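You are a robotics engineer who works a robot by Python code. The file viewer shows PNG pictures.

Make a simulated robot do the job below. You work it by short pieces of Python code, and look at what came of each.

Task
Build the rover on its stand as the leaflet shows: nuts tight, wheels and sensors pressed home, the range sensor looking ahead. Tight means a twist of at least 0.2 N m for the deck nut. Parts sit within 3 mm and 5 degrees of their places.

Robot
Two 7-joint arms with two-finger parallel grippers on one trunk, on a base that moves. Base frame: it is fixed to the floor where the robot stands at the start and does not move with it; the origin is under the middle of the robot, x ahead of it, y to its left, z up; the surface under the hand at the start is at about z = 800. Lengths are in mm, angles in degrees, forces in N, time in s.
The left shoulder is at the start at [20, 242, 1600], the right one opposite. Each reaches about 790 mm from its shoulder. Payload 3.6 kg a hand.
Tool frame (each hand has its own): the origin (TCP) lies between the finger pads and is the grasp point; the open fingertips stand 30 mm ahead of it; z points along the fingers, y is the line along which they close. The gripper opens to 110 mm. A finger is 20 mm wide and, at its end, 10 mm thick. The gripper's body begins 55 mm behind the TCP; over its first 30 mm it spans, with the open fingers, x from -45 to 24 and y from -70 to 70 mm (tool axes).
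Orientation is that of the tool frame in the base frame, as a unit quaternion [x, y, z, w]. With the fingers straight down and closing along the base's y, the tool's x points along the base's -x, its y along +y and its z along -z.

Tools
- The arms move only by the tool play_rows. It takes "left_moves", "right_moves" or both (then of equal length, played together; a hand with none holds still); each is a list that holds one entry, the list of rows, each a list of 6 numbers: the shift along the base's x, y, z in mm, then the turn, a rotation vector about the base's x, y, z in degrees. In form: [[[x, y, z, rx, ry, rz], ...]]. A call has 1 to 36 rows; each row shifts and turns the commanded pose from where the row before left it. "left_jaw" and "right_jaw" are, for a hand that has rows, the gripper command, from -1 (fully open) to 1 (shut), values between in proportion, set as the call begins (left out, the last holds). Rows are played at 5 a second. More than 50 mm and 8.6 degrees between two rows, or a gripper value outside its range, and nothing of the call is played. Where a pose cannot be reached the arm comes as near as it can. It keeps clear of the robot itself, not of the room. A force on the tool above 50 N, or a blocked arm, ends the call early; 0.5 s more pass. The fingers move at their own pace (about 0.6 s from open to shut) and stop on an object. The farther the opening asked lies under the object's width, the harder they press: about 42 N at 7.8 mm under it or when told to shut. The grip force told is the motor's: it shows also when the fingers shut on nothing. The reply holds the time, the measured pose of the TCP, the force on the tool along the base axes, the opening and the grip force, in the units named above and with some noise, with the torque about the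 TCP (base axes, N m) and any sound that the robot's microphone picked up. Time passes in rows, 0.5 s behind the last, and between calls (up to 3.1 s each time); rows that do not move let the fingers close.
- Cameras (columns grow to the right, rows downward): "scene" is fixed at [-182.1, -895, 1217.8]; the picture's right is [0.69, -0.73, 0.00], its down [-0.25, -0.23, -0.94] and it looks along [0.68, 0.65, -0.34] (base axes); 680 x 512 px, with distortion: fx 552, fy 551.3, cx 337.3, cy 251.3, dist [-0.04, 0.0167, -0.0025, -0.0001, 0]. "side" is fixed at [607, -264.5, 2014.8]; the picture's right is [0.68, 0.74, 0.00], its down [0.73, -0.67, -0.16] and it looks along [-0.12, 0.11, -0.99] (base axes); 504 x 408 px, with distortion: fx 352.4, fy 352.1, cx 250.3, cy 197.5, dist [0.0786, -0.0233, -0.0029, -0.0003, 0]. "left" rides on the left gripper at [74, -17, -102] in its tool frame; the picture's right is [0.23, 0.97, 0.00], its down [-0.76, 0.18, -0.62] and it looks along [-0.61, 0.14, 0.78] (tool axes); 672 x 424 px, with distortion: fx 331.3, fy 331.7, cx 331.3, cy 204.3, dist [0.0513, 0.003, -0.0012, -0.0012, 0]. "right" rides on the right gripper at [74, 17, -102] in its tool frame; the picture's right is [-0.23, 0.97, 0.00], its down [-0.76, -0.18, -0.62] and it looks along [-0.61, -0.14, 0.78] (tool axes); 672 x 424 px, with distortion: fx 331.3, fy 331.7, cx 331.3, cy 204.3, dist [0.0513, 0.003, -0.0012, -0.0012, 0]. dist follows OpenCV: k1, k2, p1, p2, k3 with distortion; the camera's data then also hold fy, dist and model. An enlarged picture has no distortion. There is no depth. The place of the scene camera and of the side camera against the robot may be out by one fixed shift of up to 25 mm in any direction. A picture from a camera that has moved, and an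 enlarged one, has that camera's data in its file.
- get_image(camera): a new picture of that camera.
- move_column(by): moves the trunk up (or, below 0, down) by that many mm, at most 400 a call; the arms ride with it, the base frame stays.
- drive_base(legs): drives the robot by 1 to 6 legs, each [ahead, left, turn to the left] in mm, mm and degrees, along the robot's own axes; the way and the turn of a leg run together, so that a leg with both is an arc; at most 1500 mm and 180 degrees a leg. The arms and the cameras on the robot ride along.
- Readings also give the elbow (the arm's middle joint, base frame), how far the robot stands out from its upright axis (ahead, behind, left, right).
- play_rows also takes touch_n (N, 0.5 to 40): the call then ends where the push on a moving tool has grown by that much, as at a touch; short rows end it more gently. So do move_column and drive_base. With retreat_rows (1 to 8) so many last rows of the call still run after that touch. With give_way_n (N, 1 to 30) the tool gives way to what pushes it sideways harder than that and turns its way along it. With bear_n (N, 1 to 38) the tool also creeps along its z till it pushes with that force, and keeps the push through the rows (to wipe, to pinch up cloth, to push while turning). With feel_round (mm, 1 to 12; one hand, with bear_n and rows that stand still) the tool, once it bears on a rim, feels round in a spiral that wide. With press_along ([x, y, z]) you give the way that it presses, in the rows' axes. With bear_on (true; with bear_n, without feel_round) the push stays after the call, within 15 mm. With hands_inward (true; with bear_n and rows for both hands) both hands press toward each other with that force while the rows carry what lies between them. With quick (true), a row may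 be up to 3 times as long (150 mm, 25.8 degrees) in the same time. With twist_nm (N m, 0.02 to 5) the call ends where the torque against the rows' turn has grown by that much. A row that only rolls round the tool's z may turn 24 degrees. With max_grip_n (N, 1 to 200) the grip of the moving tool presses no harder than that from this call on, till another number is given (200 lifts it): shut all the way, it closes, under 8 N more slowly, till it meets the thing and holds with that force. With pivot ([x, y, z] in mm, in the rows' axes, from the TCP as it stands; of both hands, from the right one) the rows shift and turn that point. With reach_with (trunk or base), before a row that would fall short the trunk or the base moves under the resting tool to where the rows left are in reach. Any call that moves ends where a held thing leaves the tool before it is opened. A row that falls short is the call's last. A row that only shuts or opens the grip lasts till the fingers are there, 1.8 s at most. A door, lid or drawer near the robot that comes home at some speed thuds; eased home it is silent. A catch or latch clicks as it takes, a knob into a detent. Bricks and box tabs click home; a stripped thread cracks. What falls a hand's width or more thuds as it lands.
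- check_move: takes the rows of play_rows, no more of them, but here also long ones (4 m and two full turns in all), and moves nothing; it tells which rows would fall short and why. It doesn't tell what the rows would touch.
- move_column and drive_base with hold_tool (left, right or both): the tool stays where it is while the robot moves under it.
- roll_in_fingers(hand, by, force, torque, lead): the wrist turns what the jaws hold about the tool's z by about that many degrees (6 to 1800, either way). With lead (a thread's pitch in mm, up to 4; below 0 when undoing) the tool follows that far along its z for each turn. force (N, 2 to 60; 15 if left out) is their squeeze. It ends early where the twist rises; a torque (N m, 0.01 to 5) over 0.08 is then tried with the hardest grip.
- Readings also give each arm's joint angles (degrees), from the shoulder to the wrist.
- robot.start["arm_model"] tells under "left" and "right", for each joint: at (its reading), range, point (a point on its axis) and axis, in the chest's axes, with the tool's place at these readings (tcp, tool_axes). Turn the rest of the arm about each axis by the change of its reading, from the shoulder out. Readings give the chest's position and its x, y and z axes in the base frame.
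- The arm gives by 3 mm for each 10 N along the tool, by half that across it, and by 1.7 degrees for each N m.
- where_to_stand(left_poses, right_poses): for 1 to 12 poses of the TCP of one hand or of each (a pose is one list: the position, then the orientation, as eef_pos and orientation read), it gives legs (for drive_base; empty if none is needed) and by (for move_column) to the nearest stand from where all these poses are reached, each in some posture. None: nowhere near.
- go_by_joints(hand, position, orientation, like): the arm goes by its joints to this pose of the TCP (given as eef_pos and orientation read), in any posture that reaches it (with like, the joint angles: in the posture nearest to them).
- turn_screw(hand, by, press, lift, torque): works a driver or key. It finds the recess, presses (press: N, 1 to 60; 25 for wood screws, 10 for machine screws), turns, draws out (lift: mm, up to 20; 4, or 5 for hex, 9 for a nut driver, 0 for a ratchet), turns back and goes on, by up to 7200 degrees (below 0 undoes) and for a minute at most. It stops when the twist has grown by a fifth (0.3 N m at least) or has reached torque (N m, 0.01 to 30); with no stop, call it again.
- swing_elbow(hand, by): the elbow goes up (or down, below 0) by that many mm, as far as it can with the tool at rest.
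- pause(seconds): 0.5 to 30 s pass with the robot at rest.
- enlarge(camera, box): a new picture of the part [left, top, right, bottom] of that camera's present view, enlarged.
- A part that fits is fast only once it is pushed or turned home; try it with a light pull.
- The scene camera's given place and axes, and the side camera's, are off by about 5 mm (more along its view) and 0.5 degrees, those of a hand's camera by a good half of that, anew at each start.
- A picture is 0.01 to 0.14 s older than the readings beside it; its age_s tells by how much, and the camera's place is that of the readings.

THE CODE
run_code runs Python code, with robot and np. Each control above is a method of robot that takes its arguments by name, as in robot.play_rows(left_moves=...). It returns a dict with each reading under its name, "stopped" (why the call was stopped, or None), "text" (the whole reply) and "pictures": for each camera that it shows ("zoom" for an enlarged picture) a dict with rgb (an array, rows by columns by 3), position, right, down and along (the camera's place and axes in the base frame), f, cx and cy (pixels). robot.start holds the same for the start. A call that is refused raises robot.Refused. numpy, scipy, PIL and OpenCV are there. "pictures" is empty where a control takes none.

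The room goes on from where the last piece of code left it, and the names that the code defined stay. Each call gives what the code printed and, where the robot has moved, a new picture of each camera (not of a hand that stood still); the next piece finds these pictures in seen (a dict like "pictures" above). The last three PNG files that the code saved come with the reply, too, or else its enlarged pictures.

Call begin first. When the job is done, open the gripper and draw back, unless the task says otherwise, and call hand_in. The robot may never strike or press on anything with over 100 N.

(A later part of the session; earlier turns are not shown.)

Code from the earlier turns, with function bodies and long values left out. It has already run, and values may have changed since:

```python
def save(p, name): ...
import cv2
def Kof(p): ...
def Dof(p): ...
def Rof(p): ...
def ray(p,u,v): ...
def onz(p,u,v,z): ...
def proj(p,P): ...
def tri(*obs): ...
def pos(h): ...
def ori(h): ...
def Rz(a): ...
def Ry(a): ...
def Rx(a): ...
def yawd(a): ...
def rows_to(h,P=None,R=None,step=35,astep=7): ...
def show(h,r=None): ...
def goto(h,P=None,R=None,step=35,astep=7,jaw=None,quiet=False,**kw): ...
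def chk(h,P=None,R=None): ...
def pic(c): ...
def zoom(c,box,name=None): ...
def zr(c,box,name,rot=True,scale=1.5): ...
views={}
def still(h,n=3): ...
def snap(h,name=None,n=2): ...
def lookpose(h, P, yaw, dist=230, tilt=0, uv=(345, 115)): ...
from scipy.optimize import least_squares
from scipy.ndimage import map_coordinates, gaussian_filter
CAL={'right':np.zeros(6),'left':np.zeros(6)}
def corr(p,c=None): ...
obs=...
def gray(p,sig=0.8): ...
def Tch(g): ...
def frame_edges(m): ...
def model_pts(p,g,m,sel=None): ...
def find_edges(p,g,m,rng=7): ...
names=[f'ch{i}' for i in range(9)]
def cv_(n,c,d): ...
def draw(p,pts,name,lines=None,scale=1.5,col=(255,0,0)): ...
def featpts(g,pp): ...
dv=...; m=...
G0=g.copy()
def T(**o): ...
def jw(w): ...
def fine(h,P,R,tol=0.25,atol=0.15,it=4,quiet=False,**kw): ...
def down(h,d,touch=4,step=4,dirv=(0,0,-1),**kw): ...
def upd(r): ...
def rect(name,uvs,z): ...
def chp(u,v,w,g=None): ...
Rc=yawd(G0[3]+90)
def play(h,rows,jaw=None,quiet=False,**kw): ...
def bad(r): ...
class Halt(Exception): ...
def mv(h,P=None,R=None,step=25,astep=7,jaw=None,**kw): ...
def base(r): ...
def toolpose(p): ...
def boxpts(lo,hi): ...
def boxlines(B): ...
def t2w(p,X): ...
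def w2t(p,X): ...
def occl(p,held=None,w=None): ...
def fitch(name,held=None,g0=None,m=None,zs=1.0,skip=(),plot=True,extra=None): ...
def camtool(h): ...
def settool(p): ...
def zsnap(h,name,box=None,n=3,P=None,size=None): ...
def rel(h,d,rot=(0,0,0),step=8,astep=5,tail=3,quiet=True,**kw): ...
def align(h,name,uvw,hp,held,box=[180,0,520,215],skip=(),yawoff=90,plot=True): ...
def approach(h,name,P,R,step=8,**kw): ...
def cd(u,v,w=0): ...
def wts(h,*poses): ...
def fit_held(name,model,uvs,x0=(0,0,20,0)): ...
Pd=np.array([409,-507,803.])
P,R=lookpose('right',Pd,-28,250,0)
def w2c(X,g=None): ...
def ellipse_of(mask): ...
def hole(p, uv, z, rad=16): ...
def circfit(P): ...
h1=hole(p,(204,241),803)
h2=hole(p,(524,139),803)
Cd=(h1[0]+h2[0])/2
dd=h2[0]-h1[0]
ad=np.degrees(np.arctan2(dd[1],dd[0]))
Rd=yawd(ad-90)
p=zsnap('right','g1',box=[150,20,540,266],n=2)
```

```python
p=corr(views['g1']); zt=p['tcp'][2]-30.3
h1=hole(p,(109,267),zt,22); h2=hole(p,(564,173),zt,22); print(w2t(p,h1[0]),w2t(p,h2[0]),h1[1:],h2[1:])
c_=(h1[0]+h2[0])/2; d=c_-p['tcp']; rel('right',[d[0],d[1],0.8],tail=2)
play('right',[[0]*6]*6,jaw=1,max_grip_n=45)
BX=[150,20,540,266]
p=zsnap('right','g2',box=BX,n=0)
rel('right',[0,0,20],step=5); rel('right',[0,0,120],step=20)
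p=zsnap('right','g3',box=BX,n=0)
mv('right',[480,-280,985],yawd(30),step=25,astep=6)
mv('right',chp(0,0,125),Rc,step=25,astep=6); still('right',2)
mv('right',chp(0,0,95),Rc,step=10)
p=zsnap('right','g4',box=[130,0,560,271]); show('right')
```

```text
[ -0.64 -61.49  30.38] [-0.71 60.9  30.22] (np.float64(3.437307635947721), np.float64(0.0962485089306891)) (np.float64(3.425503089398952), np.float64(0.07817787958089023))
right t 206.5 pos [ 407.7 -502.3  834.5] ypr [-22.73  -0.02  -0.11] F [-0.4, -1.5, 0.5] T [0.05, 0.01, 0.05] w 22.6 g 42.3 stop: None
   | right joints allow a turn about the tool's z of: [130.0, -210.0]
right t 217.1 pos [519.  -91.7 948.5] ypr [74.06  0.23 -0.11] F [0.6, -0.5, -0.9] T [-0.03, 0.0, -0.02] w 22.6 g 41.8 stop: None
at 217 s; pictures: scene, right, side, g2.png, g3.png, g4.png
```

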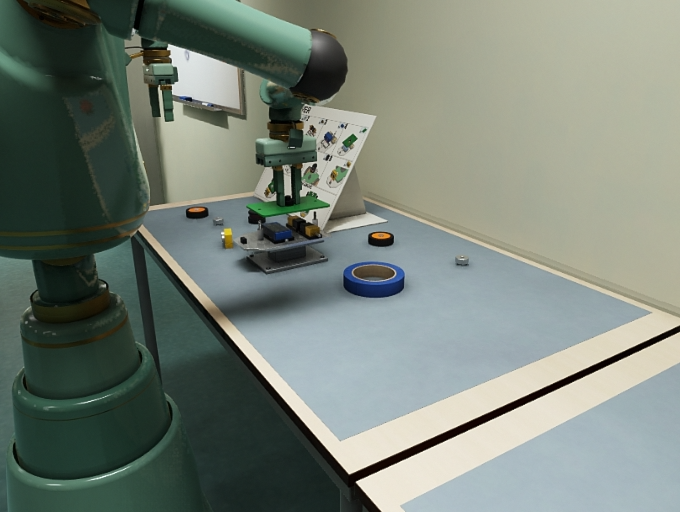

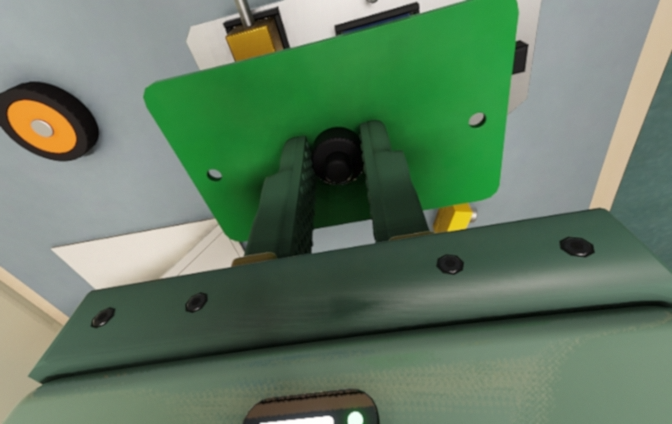

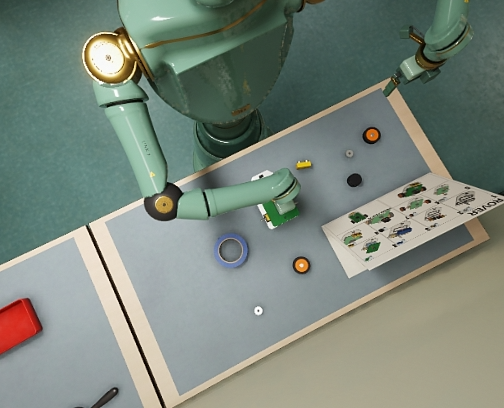

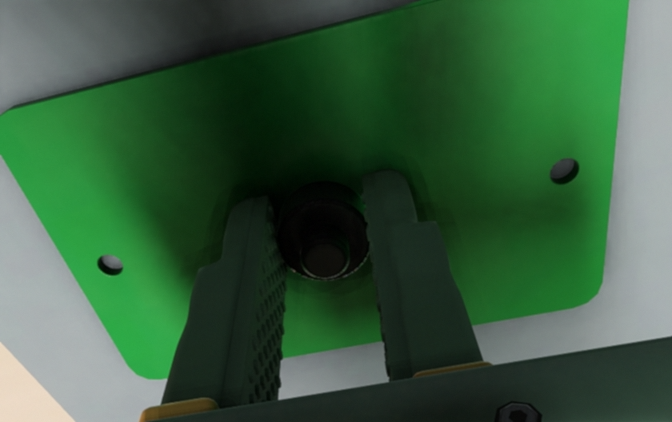

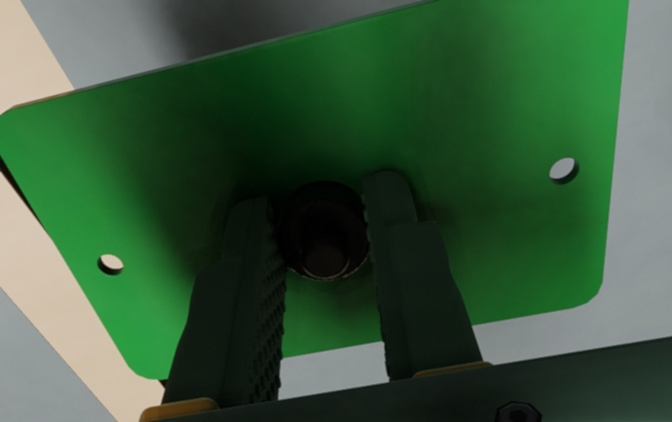

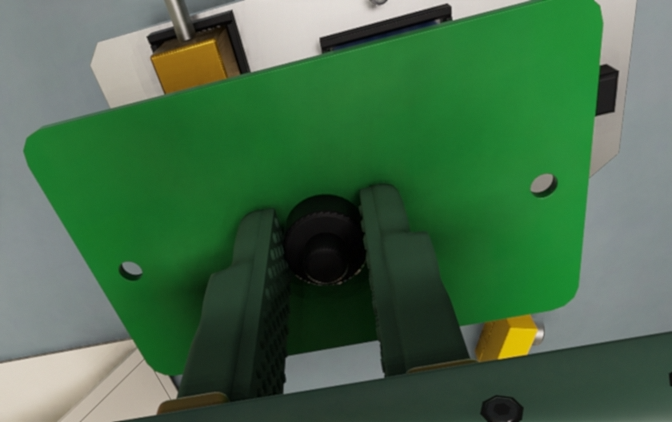

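```python
M1=np.array([-28,21.66,38.66,34,28,14.58,25.58,2.92,6.2])
def hole_px(p,uv,rad=22):
    zt=p['tcp'][2]-31; h=hole(p,uv,zt,rad); return proj(p,h[0])[0]
hx={n:[hole_px(corr(views[n]),uv) for uv in uvs] for n,uvs in {'g1':[(109,267),(564,173)],'g2':[(110,265),(564,170)]}.items()}
views['dk1']=views['g1']; views['dk2']=views['g2']
c=CAL['right'].copy(); g=G0.copy(); pp=np.array([-62,62,39.2,-28,47,8.5])
for it,rng in enumerate([4,3]):
    meas={n:find_edges(cv_(n,c,dv[n]),g,M1 if it==0 else m,rng) for n in names}
    def res(x):
        c,g=x[:6],x[6:10]; m=M1.copy(); m[[1,2,5,6,7,8]]=x[10:16]; pp_=pp.copy(); pp_[[2,5]]=x[16:18]; out=[x[:3]/3,x[3:6]/.3]; F=featpts(g,pp_)
        for i,n in enumerate(names):
            d=x[18+6*i:24+6*i]; p=cv_(n,c,d); sel,idx,uv,nn=meas[n]
            P,_=model_pts(p,g,m,sel); out.append(((proj(p,P[idx])-uv)*nn).sum(1)/1.0); out.append(d[:3]/0.6); out.append(d[3:]/0.12)
            for k in obs:
                if n in obs[k]: out.append((proj(p,F[k])[0]-obs[k][n])/1.0)
        def tz(n,uv,z):
            p=corr(views[n],c); o,d=ray(p,*uv); o=w2t(p,o); d=p['R'].inv().apply(d); return o+d*(z-o[2])/d[2]
        a,b=[tz('dk1',uv,30.3) for uv in hx['g1']]; out.append([(np.linalg.norm(a-b)-124)/0.35])
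        a,b=[tz('dk2',uv,31.1) for uv in hx['g2']]; out.append([(a[1]+b[1])/2/0.15])
        return np.concatenate(out)
    s=least_squares(res,np.r_[c,g,(M1 if it==0 else m)[[1,2,5,6,7,8]],pp[[2,5]],np.ravel([dv[n] for n in names])],loss='soft_l1',max_nfev=25,x_scale='jac')
    x=s.x; c,g=x[:6],x[6:10]; m=M1.copy(); m[[1,2,5,6,7,8]]=x[10:16]; pp[[2,5]]=x[16:18]; dv={n:x[18+6*i:24+6*i] for i,n in enumerate(names)}
    print(c,g,m,pp,np.sqrt(np.mean(s.fun**2)),s.fun[-2:])
cov=np.linalg.inv(s.jac.T@s.jac); print(np.sqrt(np.diag(cov))[:18])
```

```text
[-1.74  2.83 -2.29  0.06 -0.28  0.11] [517.67 -92.32 854.3  -15.91] [-28.    21.7   38.71  34.    28.    14.58  25.59   2.95   6.18] [-62.    62.    39.47 -28.    47.     8.56] 0.6889081315798518 [-0.15 -0.09]
[-1.66  2.85 -2.28  0.06 -0.3   0.11] [517.68 -92.32 854.3  -15.91] [-28.    21.67  38.69  34.    28.    14.56  25.57   2.92   6.21] [-62.    62.    39.48 -28.    47.     8.56] 0.6110507545526745 [-0.13 -0.05]
[0.52 0.42 0.35 0.08 0.19 0.2  0.3  0.29 0.47 0.26 0.03 0.04 0.03 0.03 0.04 0.11 0.26 0.27]
at 217 s; pictures: none, as the robot has not moved
```

```python
CAL['right']=c.copy(); G0=g.copy(); M0=m.copy(); PP=pp.copy()
def fitch(name,held=None,g0=None,m=None,zs=1.0,skip=(),plot=True,extra=None,inner=False,ys=0.3):
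    p=corr(views[name]); g=(G0 if g0 is None else g0).copy(); m=M0 if m is None else m; M=occl(p,held)
    for rng in (9,5,3):
        sel,idx,uv,nn=find_edges(p,g,m,rng)
        ok=np.array([M[int(v),int(u)]==0 and (i//56) not in skip and (inner or i%56<28) for (u,v),i in zip(uv,idx)]); idx,uv,nn=idx[ok],uv[ok],nn[ok]
        def res(x):
            P,_=model_pts(p,x,m,sel); return np.r_[((proj(p,P[idx])-uv)*nn).sum(1),(x[2]-G0[2])/zs*3,(x[3]-G0[3])/ys,(x[:2]-G0[:2])/3]
        s=least_squares(res,g,loss='soft_l1'); g=s.x
    print('chassis',g,'d',g-G0,'n',len(idx),'rms',np.sqrt(np.mean(s.fun**2)).round(2))
    if plot: draw(p,model_pts(p,g,m)[0][idx],name+'o.png',lines=(boxlines(t2w(p,held)) if held is not None else [])+(extra or []))
    return g
def tz(p,uv,z):
    o,d=ray(p,*uv); o=w2t(p,o); d=p['R'].inv().apply(d); return o+d*(z-o[2])/d[2]
DB=boxpts((-46,-76,31),(46,76,34))
def deckalign(name,plot=True):
    p=corr(zsnap('right',name,box=[130,0,560,271],n=0))
    H=[tz(p,hole_px(p,uv,20),31.1) for uv in [(131,271),(544,185)]]; print('holes',H,np.linalg.norm(H[0]-H[1]))
    g=fitch(name,DB,plot=plot)
    Hw=t2w(p,np.array(H)); Sw=np.array([chp(62,0,39.5,g),chp(-62,0,39.5,g)])
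    e=Sw-Hw; print('rear,front err',e)
    a=lambda Q:np.degrees(np.arctan2(*(Q[0]-Q[1])[1::-1]))
    return e.mean(0),a(Sw)-a(Hw)
d,w=deckalign('g4'); print(d,w)
```

```text
holes [array([ -0.79, -62.05,  31.1 ]), array([-1.21, 61.93, 31.1 ])] 123.98266836527719
chassis [519.56 -91.67 854.3  -15.84] d [ 1.88  0.64 -0.    0.08] n 15 rms 0.18
rear,front err [[ -0.56   0.46 -23.75]
 [ -0.78  -0.24 -23.41]]
[ -0.67   0.11 -23.58] 0.3408226083108854
at 217 s; pictures: g4.png, g4o.png
```

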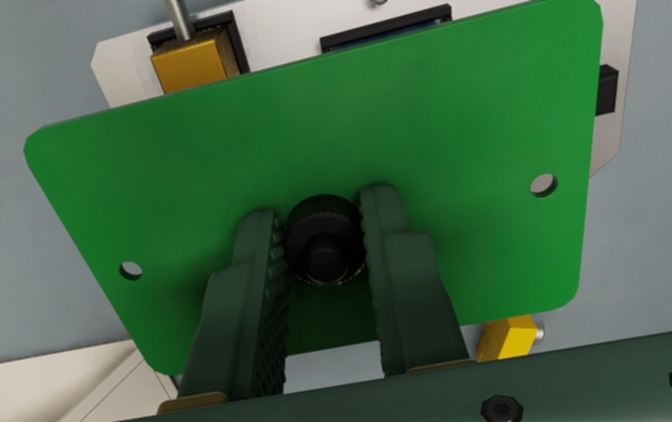

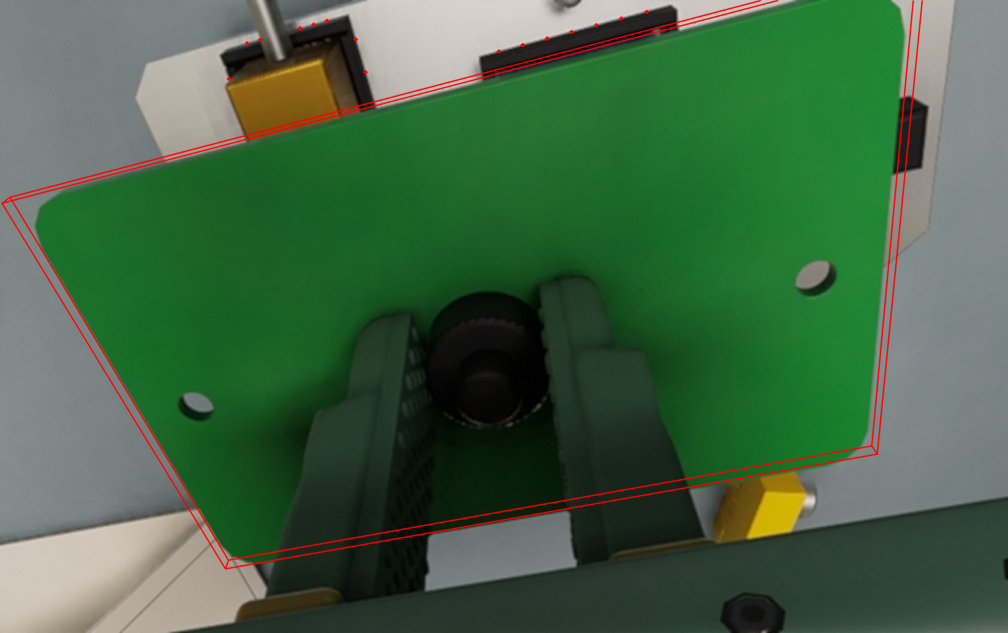

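```python
rel('right',d+[0,0,5],(0,0,w),step=4,touch_n=4)
d,w=deckalign('g4',plot=False); print(d,w)
zoom('right',[185,155,245,193],'a.png'); zoom('right',[447,100,507,138],'b.png')
```

```text
holes [array([ -0.83, -62.11,  31.1 ]), array([-1.28, 61.95, 31.1 ])] 124.06588286401167
chassis [518.72 -91.36 854.3  -15.89] d [ 1.05  0.96 -0.    0.02] n 7 rms 0.16
rear,front err [[-0.02  0.13 -3.59]
 [ 0.22  0.74 -3.51]]
[ 0.1   0.43 -3.55] -0.3031622498852986
at 219 s; pictures: scene, right, side, g4.png, a.png, b.png
```

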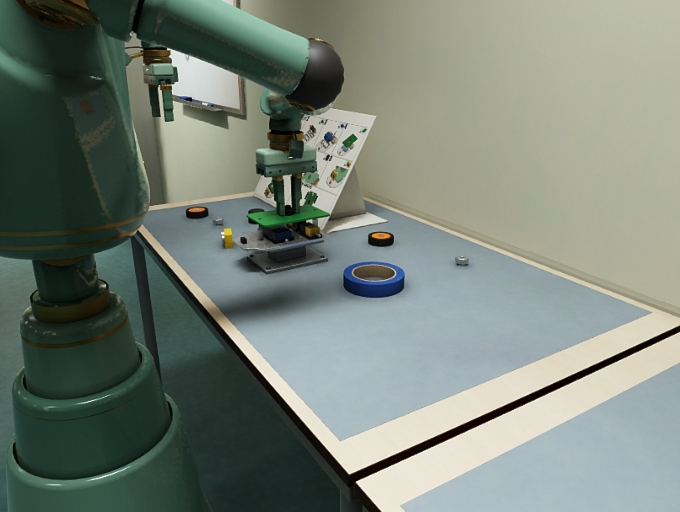

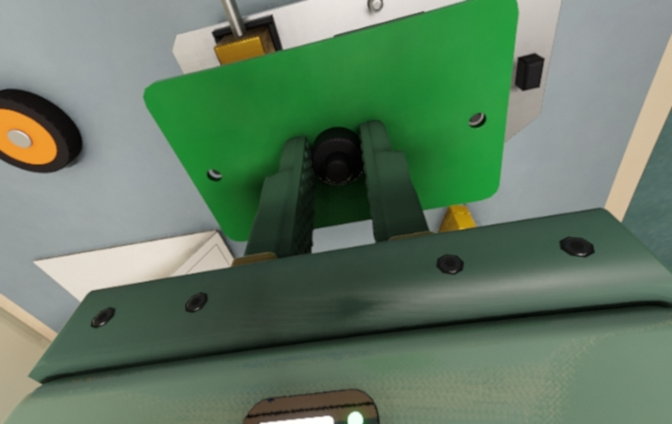

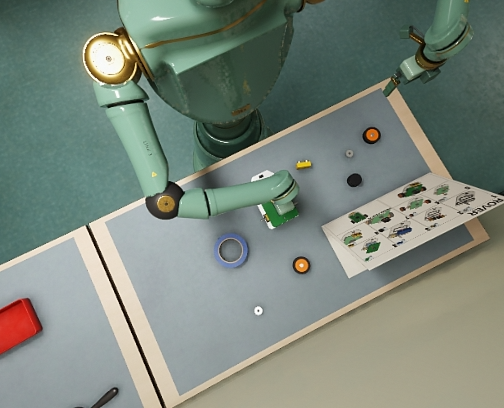

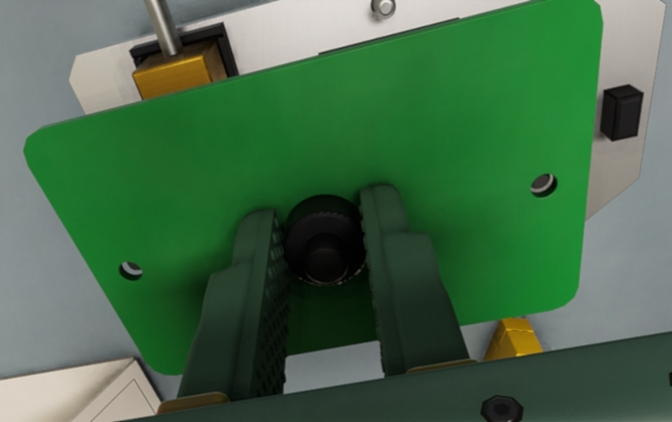

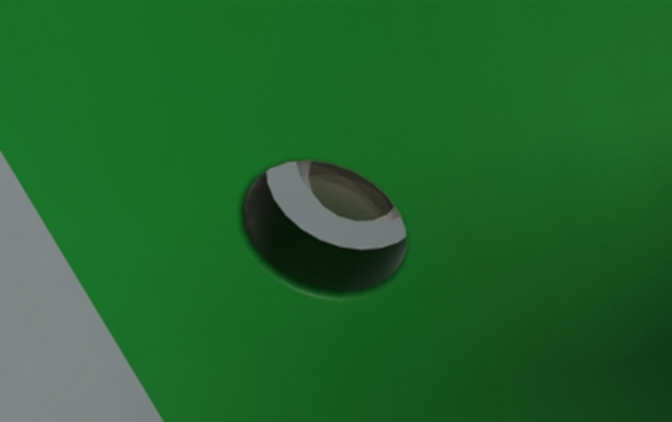

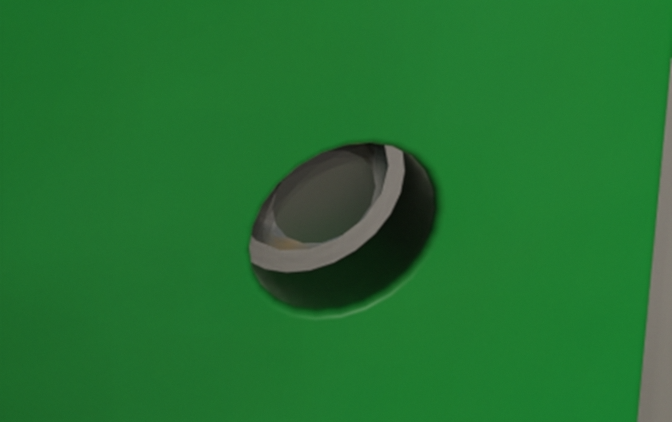

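```python
rel('right',[0.1,0.25,0],tail=1)
r=down('right',22,touch=4,step=1)
d,w=deckalign('g4',plot=False); print(d,w)
zoom('scene',[235,190,335,265],'b.png')
```

```text
right t 220.7 pos [518.3 -91.8 929.1] ypr [74.73  0.    0.  ] F [-0.9, -0.6, -0.2] T [0.0, 0.03, 0.0] w 22.6 g 42.6 stop: stopped in row 4 (right hand): the force on the tool changed by as much as was asked; the commanded pose now lies on the row's line, as far along as the tool got
   | right joints allow a turn about the tool's z of: [160.0, -190.0]
   | stopped in row 4 (right hand): the force on the tool changed by as much as was asked; the commanded pose now lies on the row's line, as far along as the tool got
holes [array([ -0.83, -62.09,  31.1 ]), array([-1.28, 61.96, 31.1 ])] 124.05413988458535
chassis [518.37 -92.36 854.3  -15.9 ] d [ 0.69 -0.04 -0.    0.01] n 7 rms 0.1
rear,front err [[-1.05 -0.41 -3.64]
 [-0.86  0.06 -3.43]]
[-0.96 -0.17 -3.53] -0.2323848406918536
at 221 s; pictures: scene, side, g4.png, b.png
```

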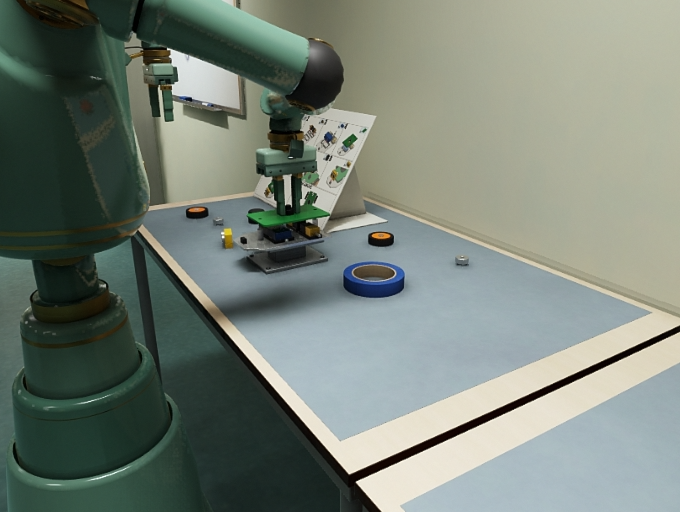

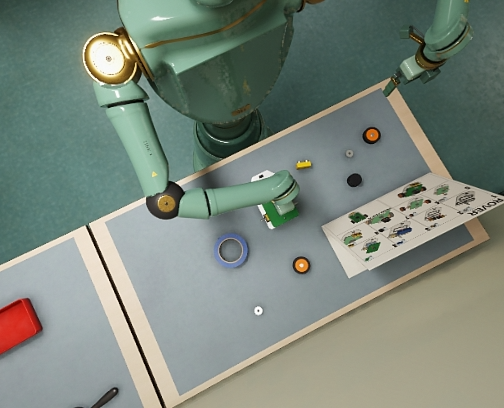

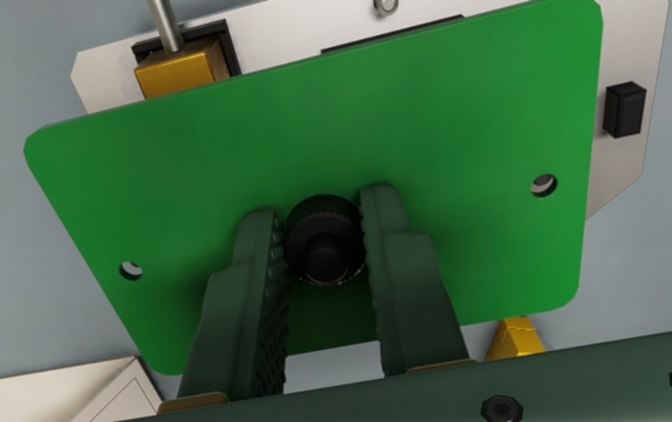

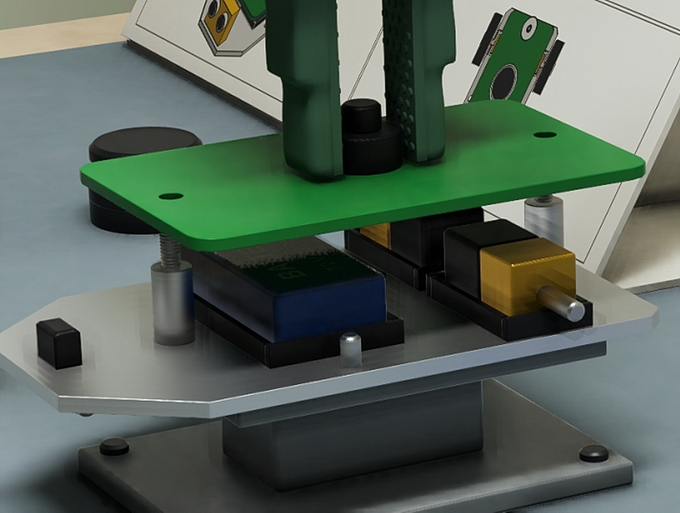

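```python
def circ(C,r,R=None,n=40):
    a=np.linspace(0,2*np.pi,n+1); P=np.c_[r*np.cos(a),r*np.sin(a),0*a]
    return np.array(C)+(P if R is None else R.apply(P))
def holeviews():
    for nm,box,H in [('a',[185,155,245,193],(-0.83,-62.09)),('b',[447,100,507,138],(-1.28,61.96))]:
        p=corr(zsnap('right','hv'+nm,box=box,n=0))
        draw(p,None,'hv'+nm+'.png',lines=[t2w(p,circ((*H,34.1),3.45)),t2w(p,circ((*H,34.6),2.2))],scale=1)
holeviews()
```

```text
at 221 s; pictures: hva.png, hvb.png
```

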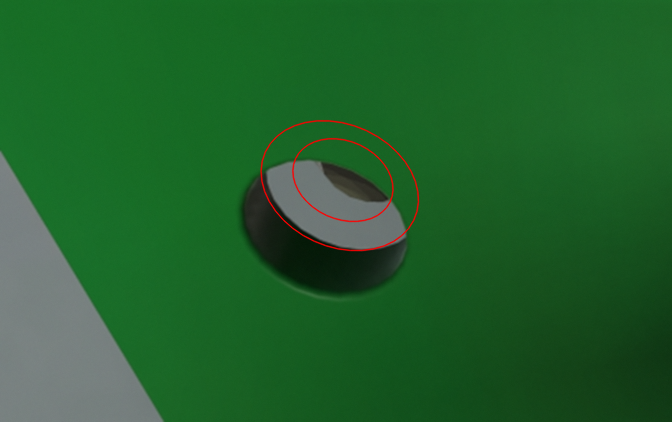

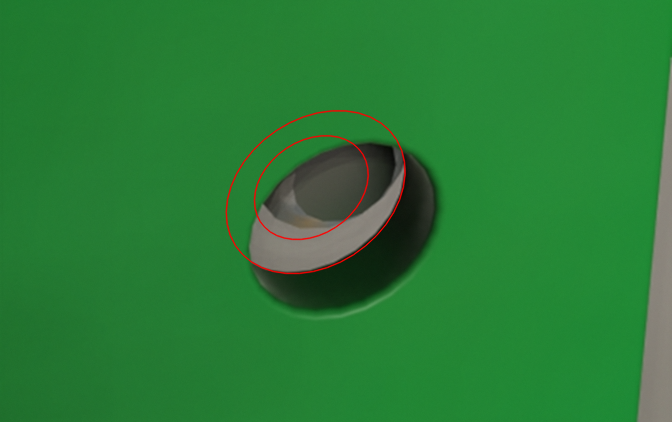

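```python
rel('right',[-1.1,-0.1,0.3],tail=4)
d,w=deckalign('g4',plot=False); print(d,w)
holeviews()
```

```text
holes [array([ -0.85, -62.12,  31.1 ]), array([-1.25, 61.96, 31.1 ])] 124.07477917020367
chassis [516.64 -91.86 854.3  -15.9 ] d [-1.03  0.46 -0.    0.02] n 7 rms 0.15
rear,front err [[ 0.64  0.12 -3.97]
 [ 0.93  0.88 -4.06]]
[ 0.79  0.5  -4.02] -0.3719483033798934
at 222 s; pictures: scene, side, g4.png, hva.png, hvb.png
```

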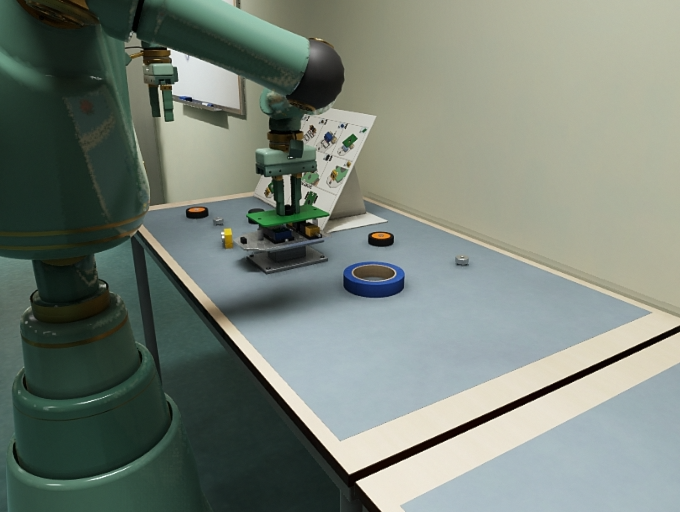

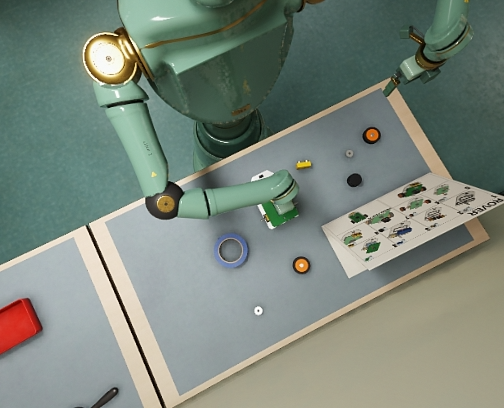

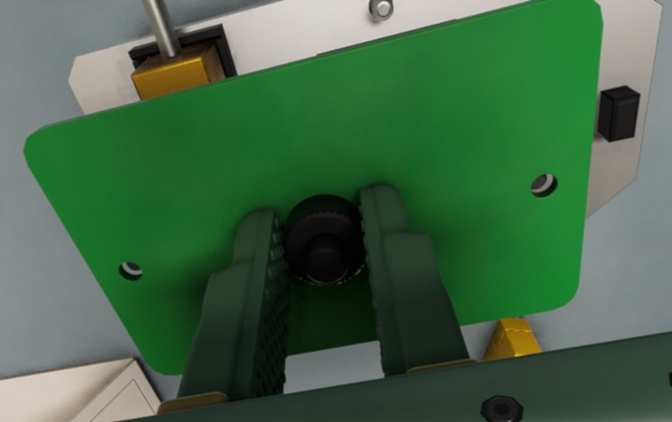

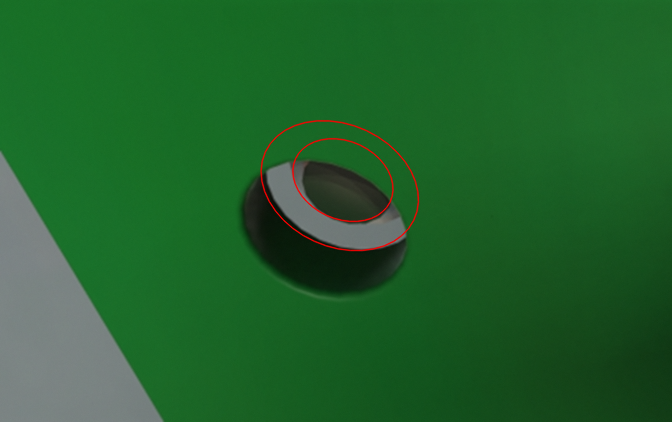

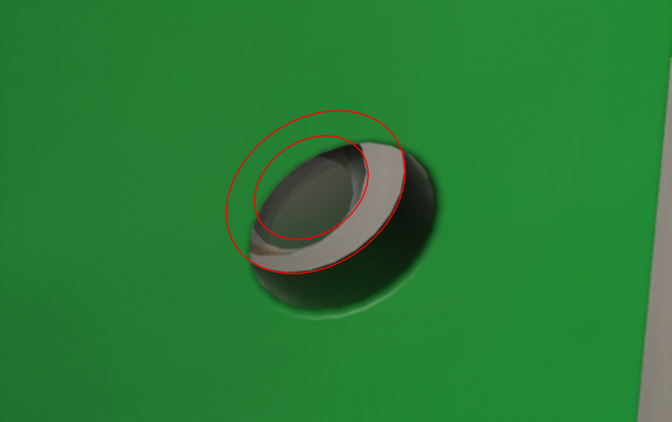

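```python
rel('right',[0.25,0.4,0],(0,0,-0.22),tail=3)
holeviews()
r=down('right',22,touch=6,step=1)
d,w=deckalign('g4',plot=False); print(d,w)
```

```text
right t 227.3 pos [519.6 -91.7 913.2] ypr [74.73  0.    0.  ] F [-0.6, 0.8, -0.5] T [-0.02, 0.02, -0.01] w 22.6 g 41.6 stop: stopped in row 21 (right hand): the force on the tool changed by as much as was asked; the commanded pose now lies on the row's line, as far along as the tool got
   | right joints allow a turn about the tool's z of: [160.0, -180.0]
   | stopped in row 21 (right hand): the force on the tool changed by as much as was asked; the commanded pose now lies on the row's line, as far along as the tool got
holes [array([ -1.42, -62.62,  31.1 ]), array([-2.13, 62.56, 31.1 ])] 125.18203827479334
chassis [519.52 -92.27 854.33 -15.89] d [1.85 0.04 0.02 0.02] n 4 rms 0.25
rear,front err [[-0.89 -0.71 12.16]
 [ 0.33 -0.74 12.21]]
[-0.28 -0.73 12.18] -0.1391884669314596
at 227 s; pictures: scene, right, side, hva.png, hvb.png, g4.png
```

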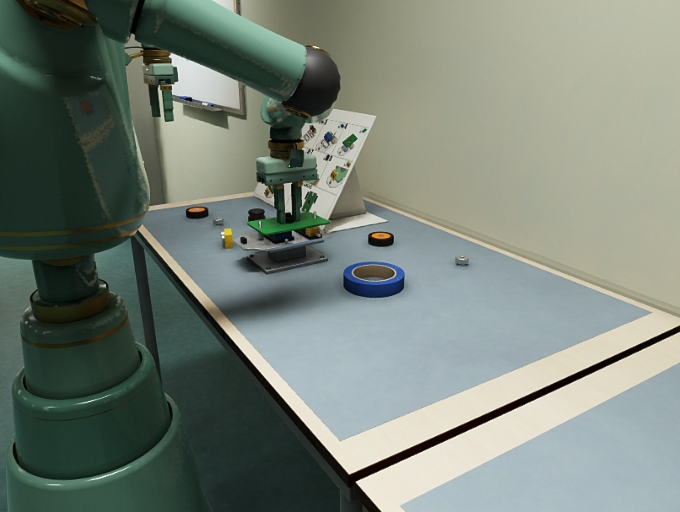

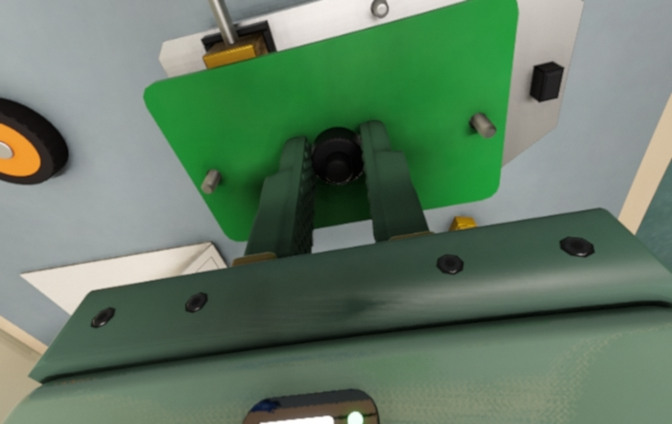

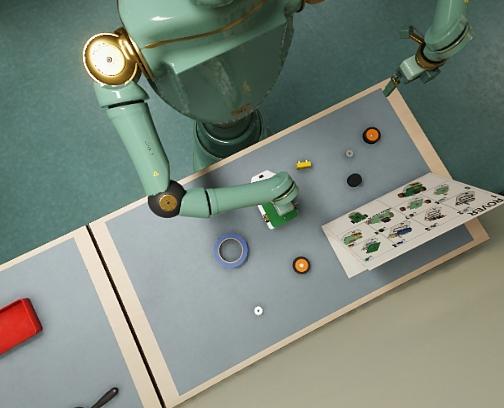

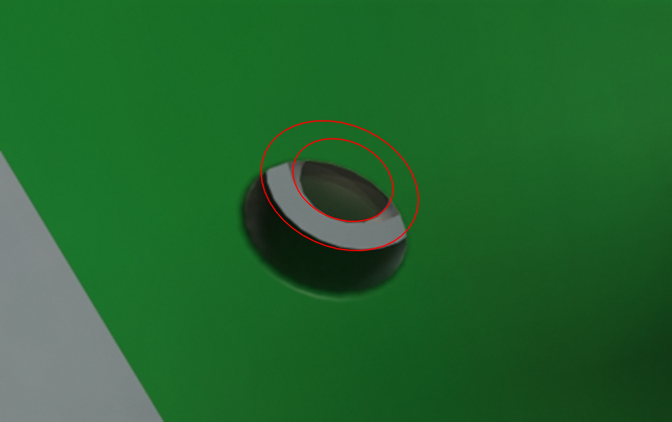

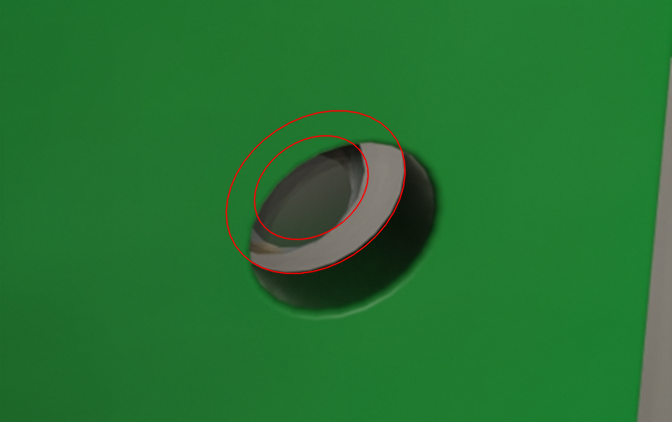

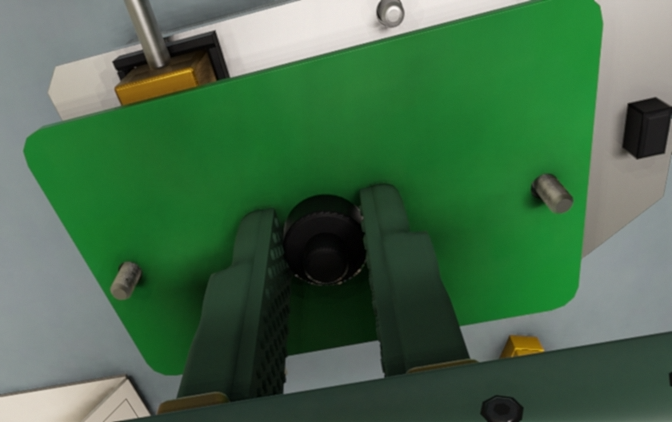

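```python
play('right',[[0]*6]*4,jaw=jw(44))
rel('right',[0,0,70],step=12)
zoom('scene',[235,190,335,265],'b.png')
mv('right',[470,-330,990],yawd(0),step=30,jaw=jw(70))
r=upd(robot.drive_base(legs=[[45,-70,0],[0,0,36]])); base(r)
Pn=np.array([735,-374,810.])
for i,(yaw,d) in enumerate([(80,190),(0,190)]):
    P,R=lookpose('right',Pn,yaw,d,0,uv=(345,125)); print(P)
    if i==0: mv('right',P+[-20,0,60],R,step=35)
    mv('right',P,R); zsnap('right',f'n{i}',P=Pn,size=130); show('right')
```

```text
right t 228.4 pos [516.  -91.3 912.4] ypr [74.73  0.    0.  ] F [-1.0, 0.0, -0.4] T [-0.03, 0.0, 0.01] w 43.6 g 0.1 stop: None
   | right joints allow a turn about the tool's z of: [160.0, -180.0]
base [143.8, -44.7, 20.7] chest [166.8, -35.5, 1300.8] stop None
right t 235.8 pos [ 644.5 -133.5  989. ] ypr [35.89  0.33  0.11] F [0.8, 0.1, -0.6] T [0.01, 0.02, 0.0] w 69.7 g 0.0 stop: None
left t 235.8 pos [ 271.3  477.  1080. ] ypr [20.98 -0.11 -0.02] F [-1.1, 1.2, -0.3] T [-0.02, 0.01, -0.02] w 109.9 g 0.1 stop: None
[ 739.99 -380.95  880.01]
right t 239.7 pos [ 739.4 -379.   879. ] ypr [80.34 -0.25 -0.06] F [-0.7, -0.1, -0.3] T [-0.02, 0.0, -0.02] w 69.7 g 0.1 stop: None
[ 729.03 -380.12  880.01]
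right t 243.4 pos [ 728.6 -381.5  879.9] ypr [-0.23  0.11 -0.11] F [-0.2, 0.7, 0.0] T [-0.04, -0.03, -0.03] w 69.7 g 0.0 stop: None
at 243 s; pictures: scene, right, left, side, b.png, n0.png, n1.png
```

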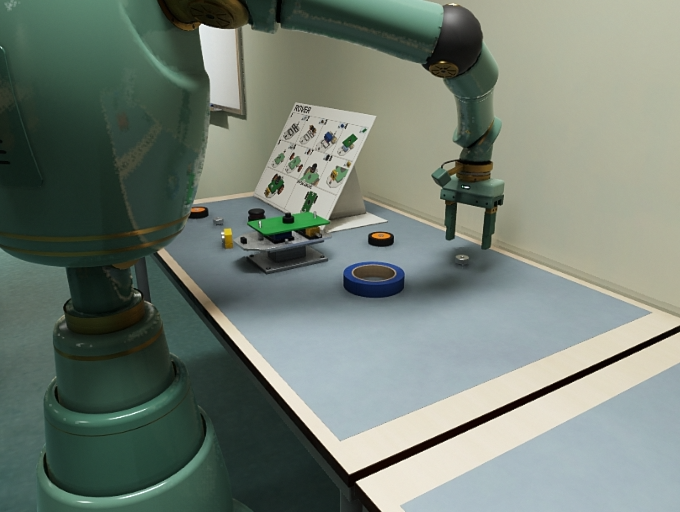

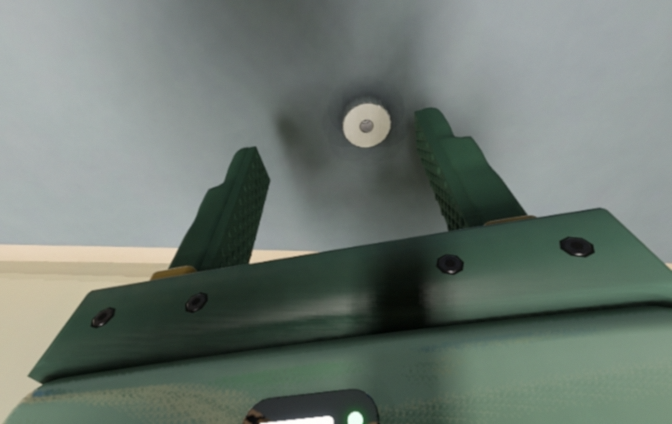

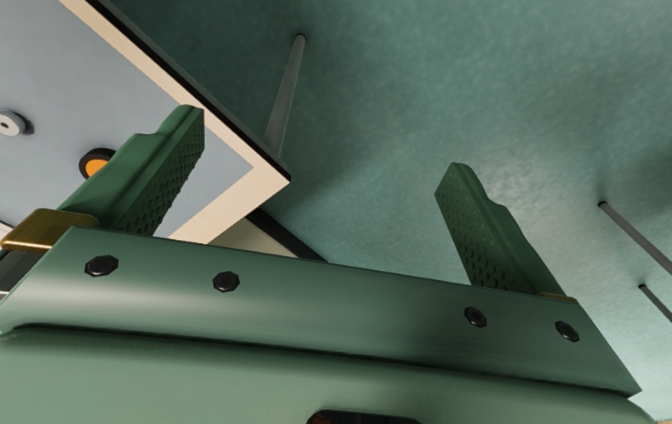

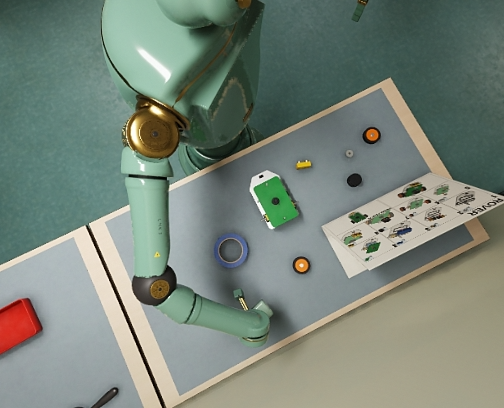

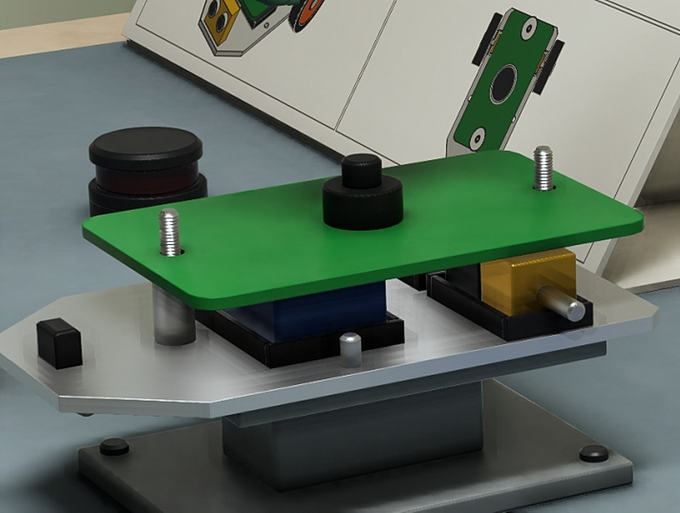

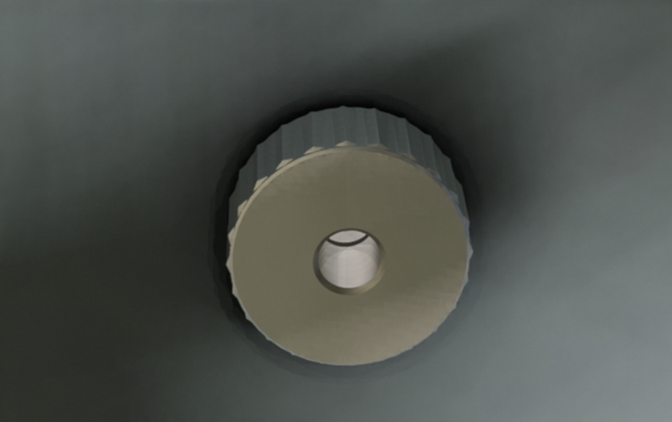

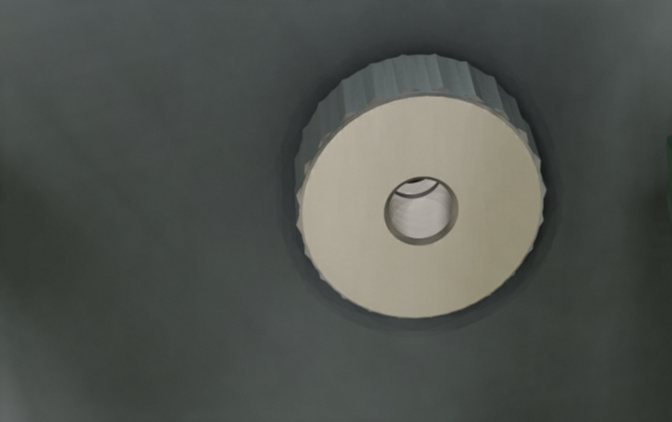

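```python
Cn,e=T(n0=(349,261),n1=(421.5,211)); print(Cn,e)
p=corr(views['n1']); print(np.linalg.norm(onz(p,299,207,Cn[2])-onz(p,543,207,Cn[2])), np.linalg.norm(onz(p,385,211,Cn[2])-onz(p,458,211,Cn[2])))
Cn=onz(p,421.5,211,812)
approach('right','n1',[Cn[0],Cn[1],858],yawd(0),jaw=jw(44))
rel('right',[0,0,-20],step=5,touch_n=4,tail=0)
r=down('right',12,touch=3,step=1)
NB=[275,110,405,192]
p=zsnap('right','g1',box=NB,n=2); print(p['tcp'])
```

```text
[ 738.64 -367.66  811.83] [0.31, 0.31]
26.37985297874012 7.9046185730382375
right t 248.9 pos [ 740.9 -367.   830.7] ypr [-0.23  0.11 -0.11] F [0.5, 0.1, 0.9] T [0.01, -0.01, -0.01] w 43.8 g 0.0 stop: stopped in row 11 (right hand): the force on the tool changed by as much as was asked; the commanded pose now lies on the row's line, as far along as the tool got
   | right joints allow a turn about the tool's z of: [140.0, -210.0]
   | stopped in row 11 (right hand): the force on the tool changed by as much as was asked; the commanded pose now lies on the row's line, as far along as the tool got
[ 740.28 -366.45  829.87]
at 249 s; pictures: scene, right, side, g1.png
```

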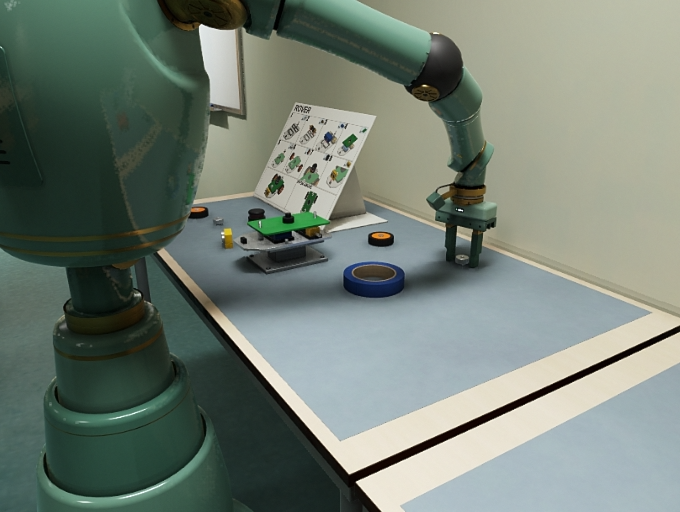

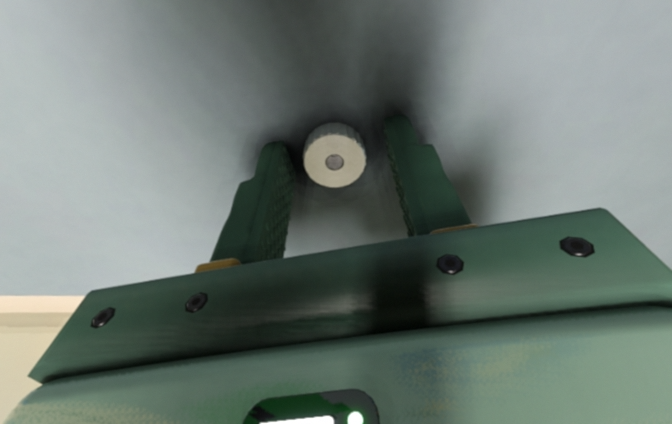

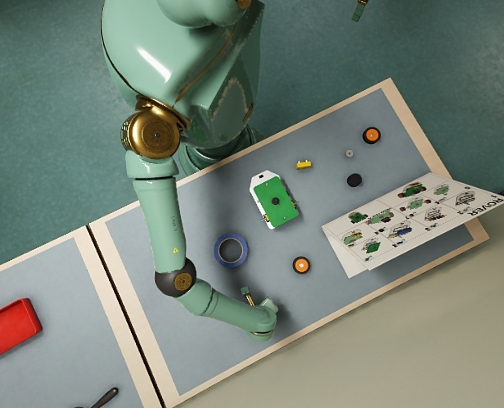

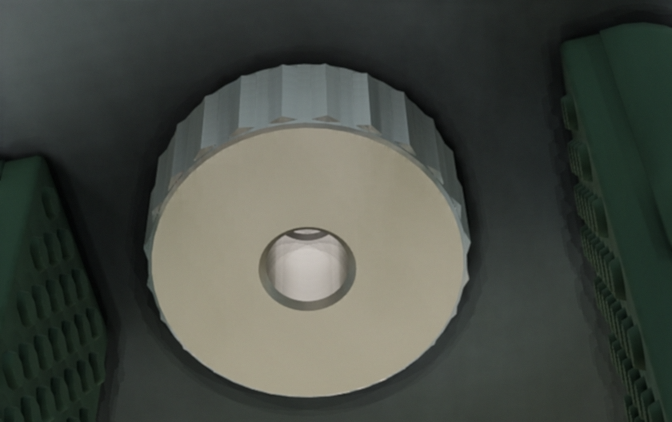

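```python
p=corr(views['g1']); X=tz(p,(307.5,268.5),18.3); print(X, np.linalg.norm(tz(p,(151,262),18.3)-tz(p,(464,262),18.3)))
d=p['R'].apply([X[0],X[1],0]); rel('right',d+[0,0,1.5],tail=3)
p=zsnap('right','g1',box=NB,n=0)
play('right',[[0]*6]*6,jaw=1,max_grip_n=30)
p=zsnap('right','g2',box=NB,n=0); print(p['tcp'])
```

```text
[ 0.31 -1.27 18.3 ] 26.13836128799806
right t 252.3 pos [ 740.6 -367.9  830.5] ypr [0.11 0.   0.  ] F [-0.5, 1.1, 0.0] T [0.02, 0.01, -0.03] w 24.2 g 28.6 stop: None
   | right joints allow a turn about the tool's z of: [140.0, -210.0]
[ 740.36 -368.64  831.35]
at 252 s; pictures: scene, right, side, g1.png, g2.png
```

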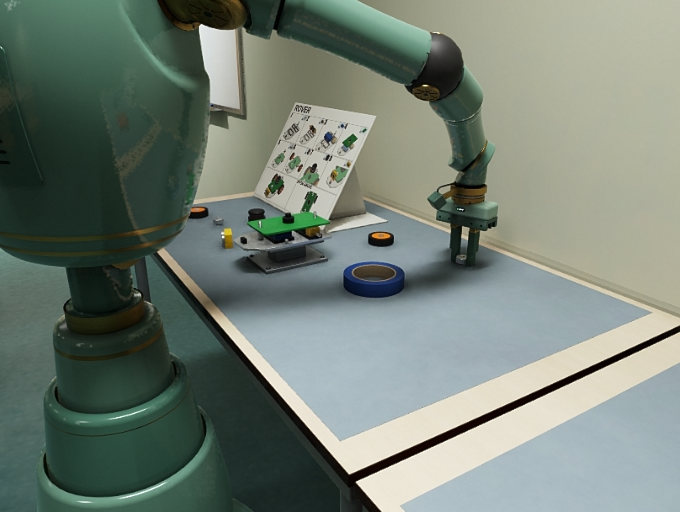

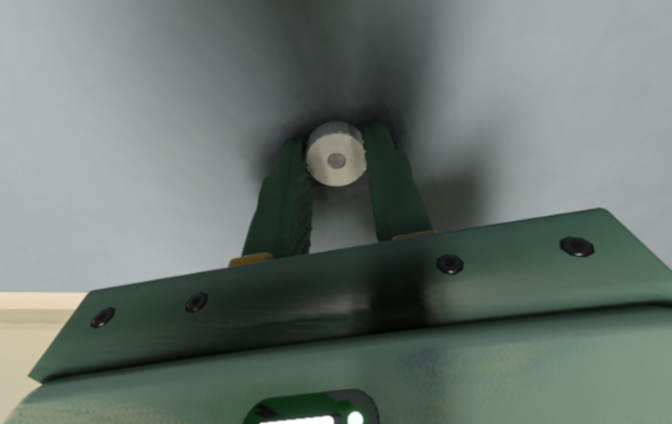

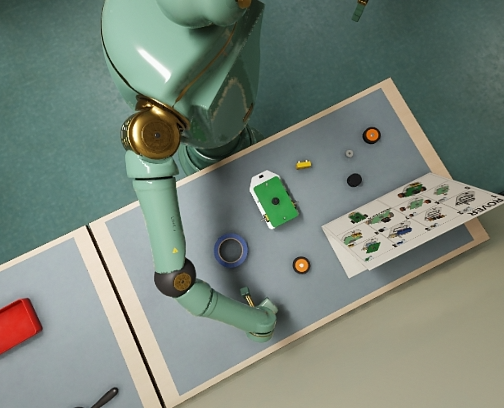

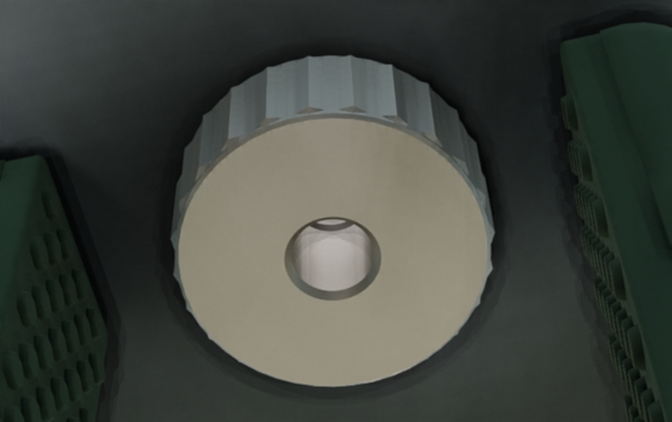

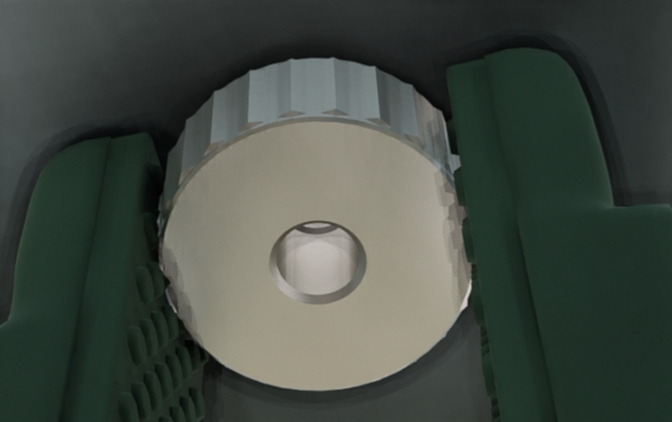

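```python
p=corr(views['g2']); NX=tz(p,(318,262),19.5); print(NX)
rel('right',[0,0,150],step=20)
mv('right',[620,-230,990],yawd(60),step=25)
r=upd(robot.drive_base(legs=[[0,0,-36],[-15,75,0]])); base(r)
mv('right',chp(62,0,115),Rc,step=25); still('right',2)
mv('right',chp(62,0,39.5+31.5+14),Rc,step=8)
p=zsnap('right','g3',box=[220,30,450,175]); show('right')
zoom('scene',[290,185,350,230],'b.png')
```

```text
[ 0.01 -0.42 19.5 ]
base [151.9, 35.7, -14.9] chest [170.3, 23.8, 1302.7] stop None
right t 259.8 pos [ 427.6 -398.1  989.6] ypr [24.48 -0.3   0.29] F [0.4, 0.0, 0.2] T [-0.01, -0.02, -0.02] w 24.2 g 28.2 stop: None
left t 259.8 pos [ 556.4  380.2 1081.4] ypr [-14.71  -0.21   0.14] F [-0.1, -0.4, 0.6] T [-0.01, -0.05, -0.05] w 109.9 g 0.1 stop: None
right t 265.4 pos [ 575.3 -107.3  940. ] ypr [74.47  0.04  0.32] F [-0.3, -0.1, -0.8] T [0.0, -0.03, -0.02] w 24.2 g 27.7 stop: None
at 265 s; pictures: scene, right, left, side, g3.png, b.png
```

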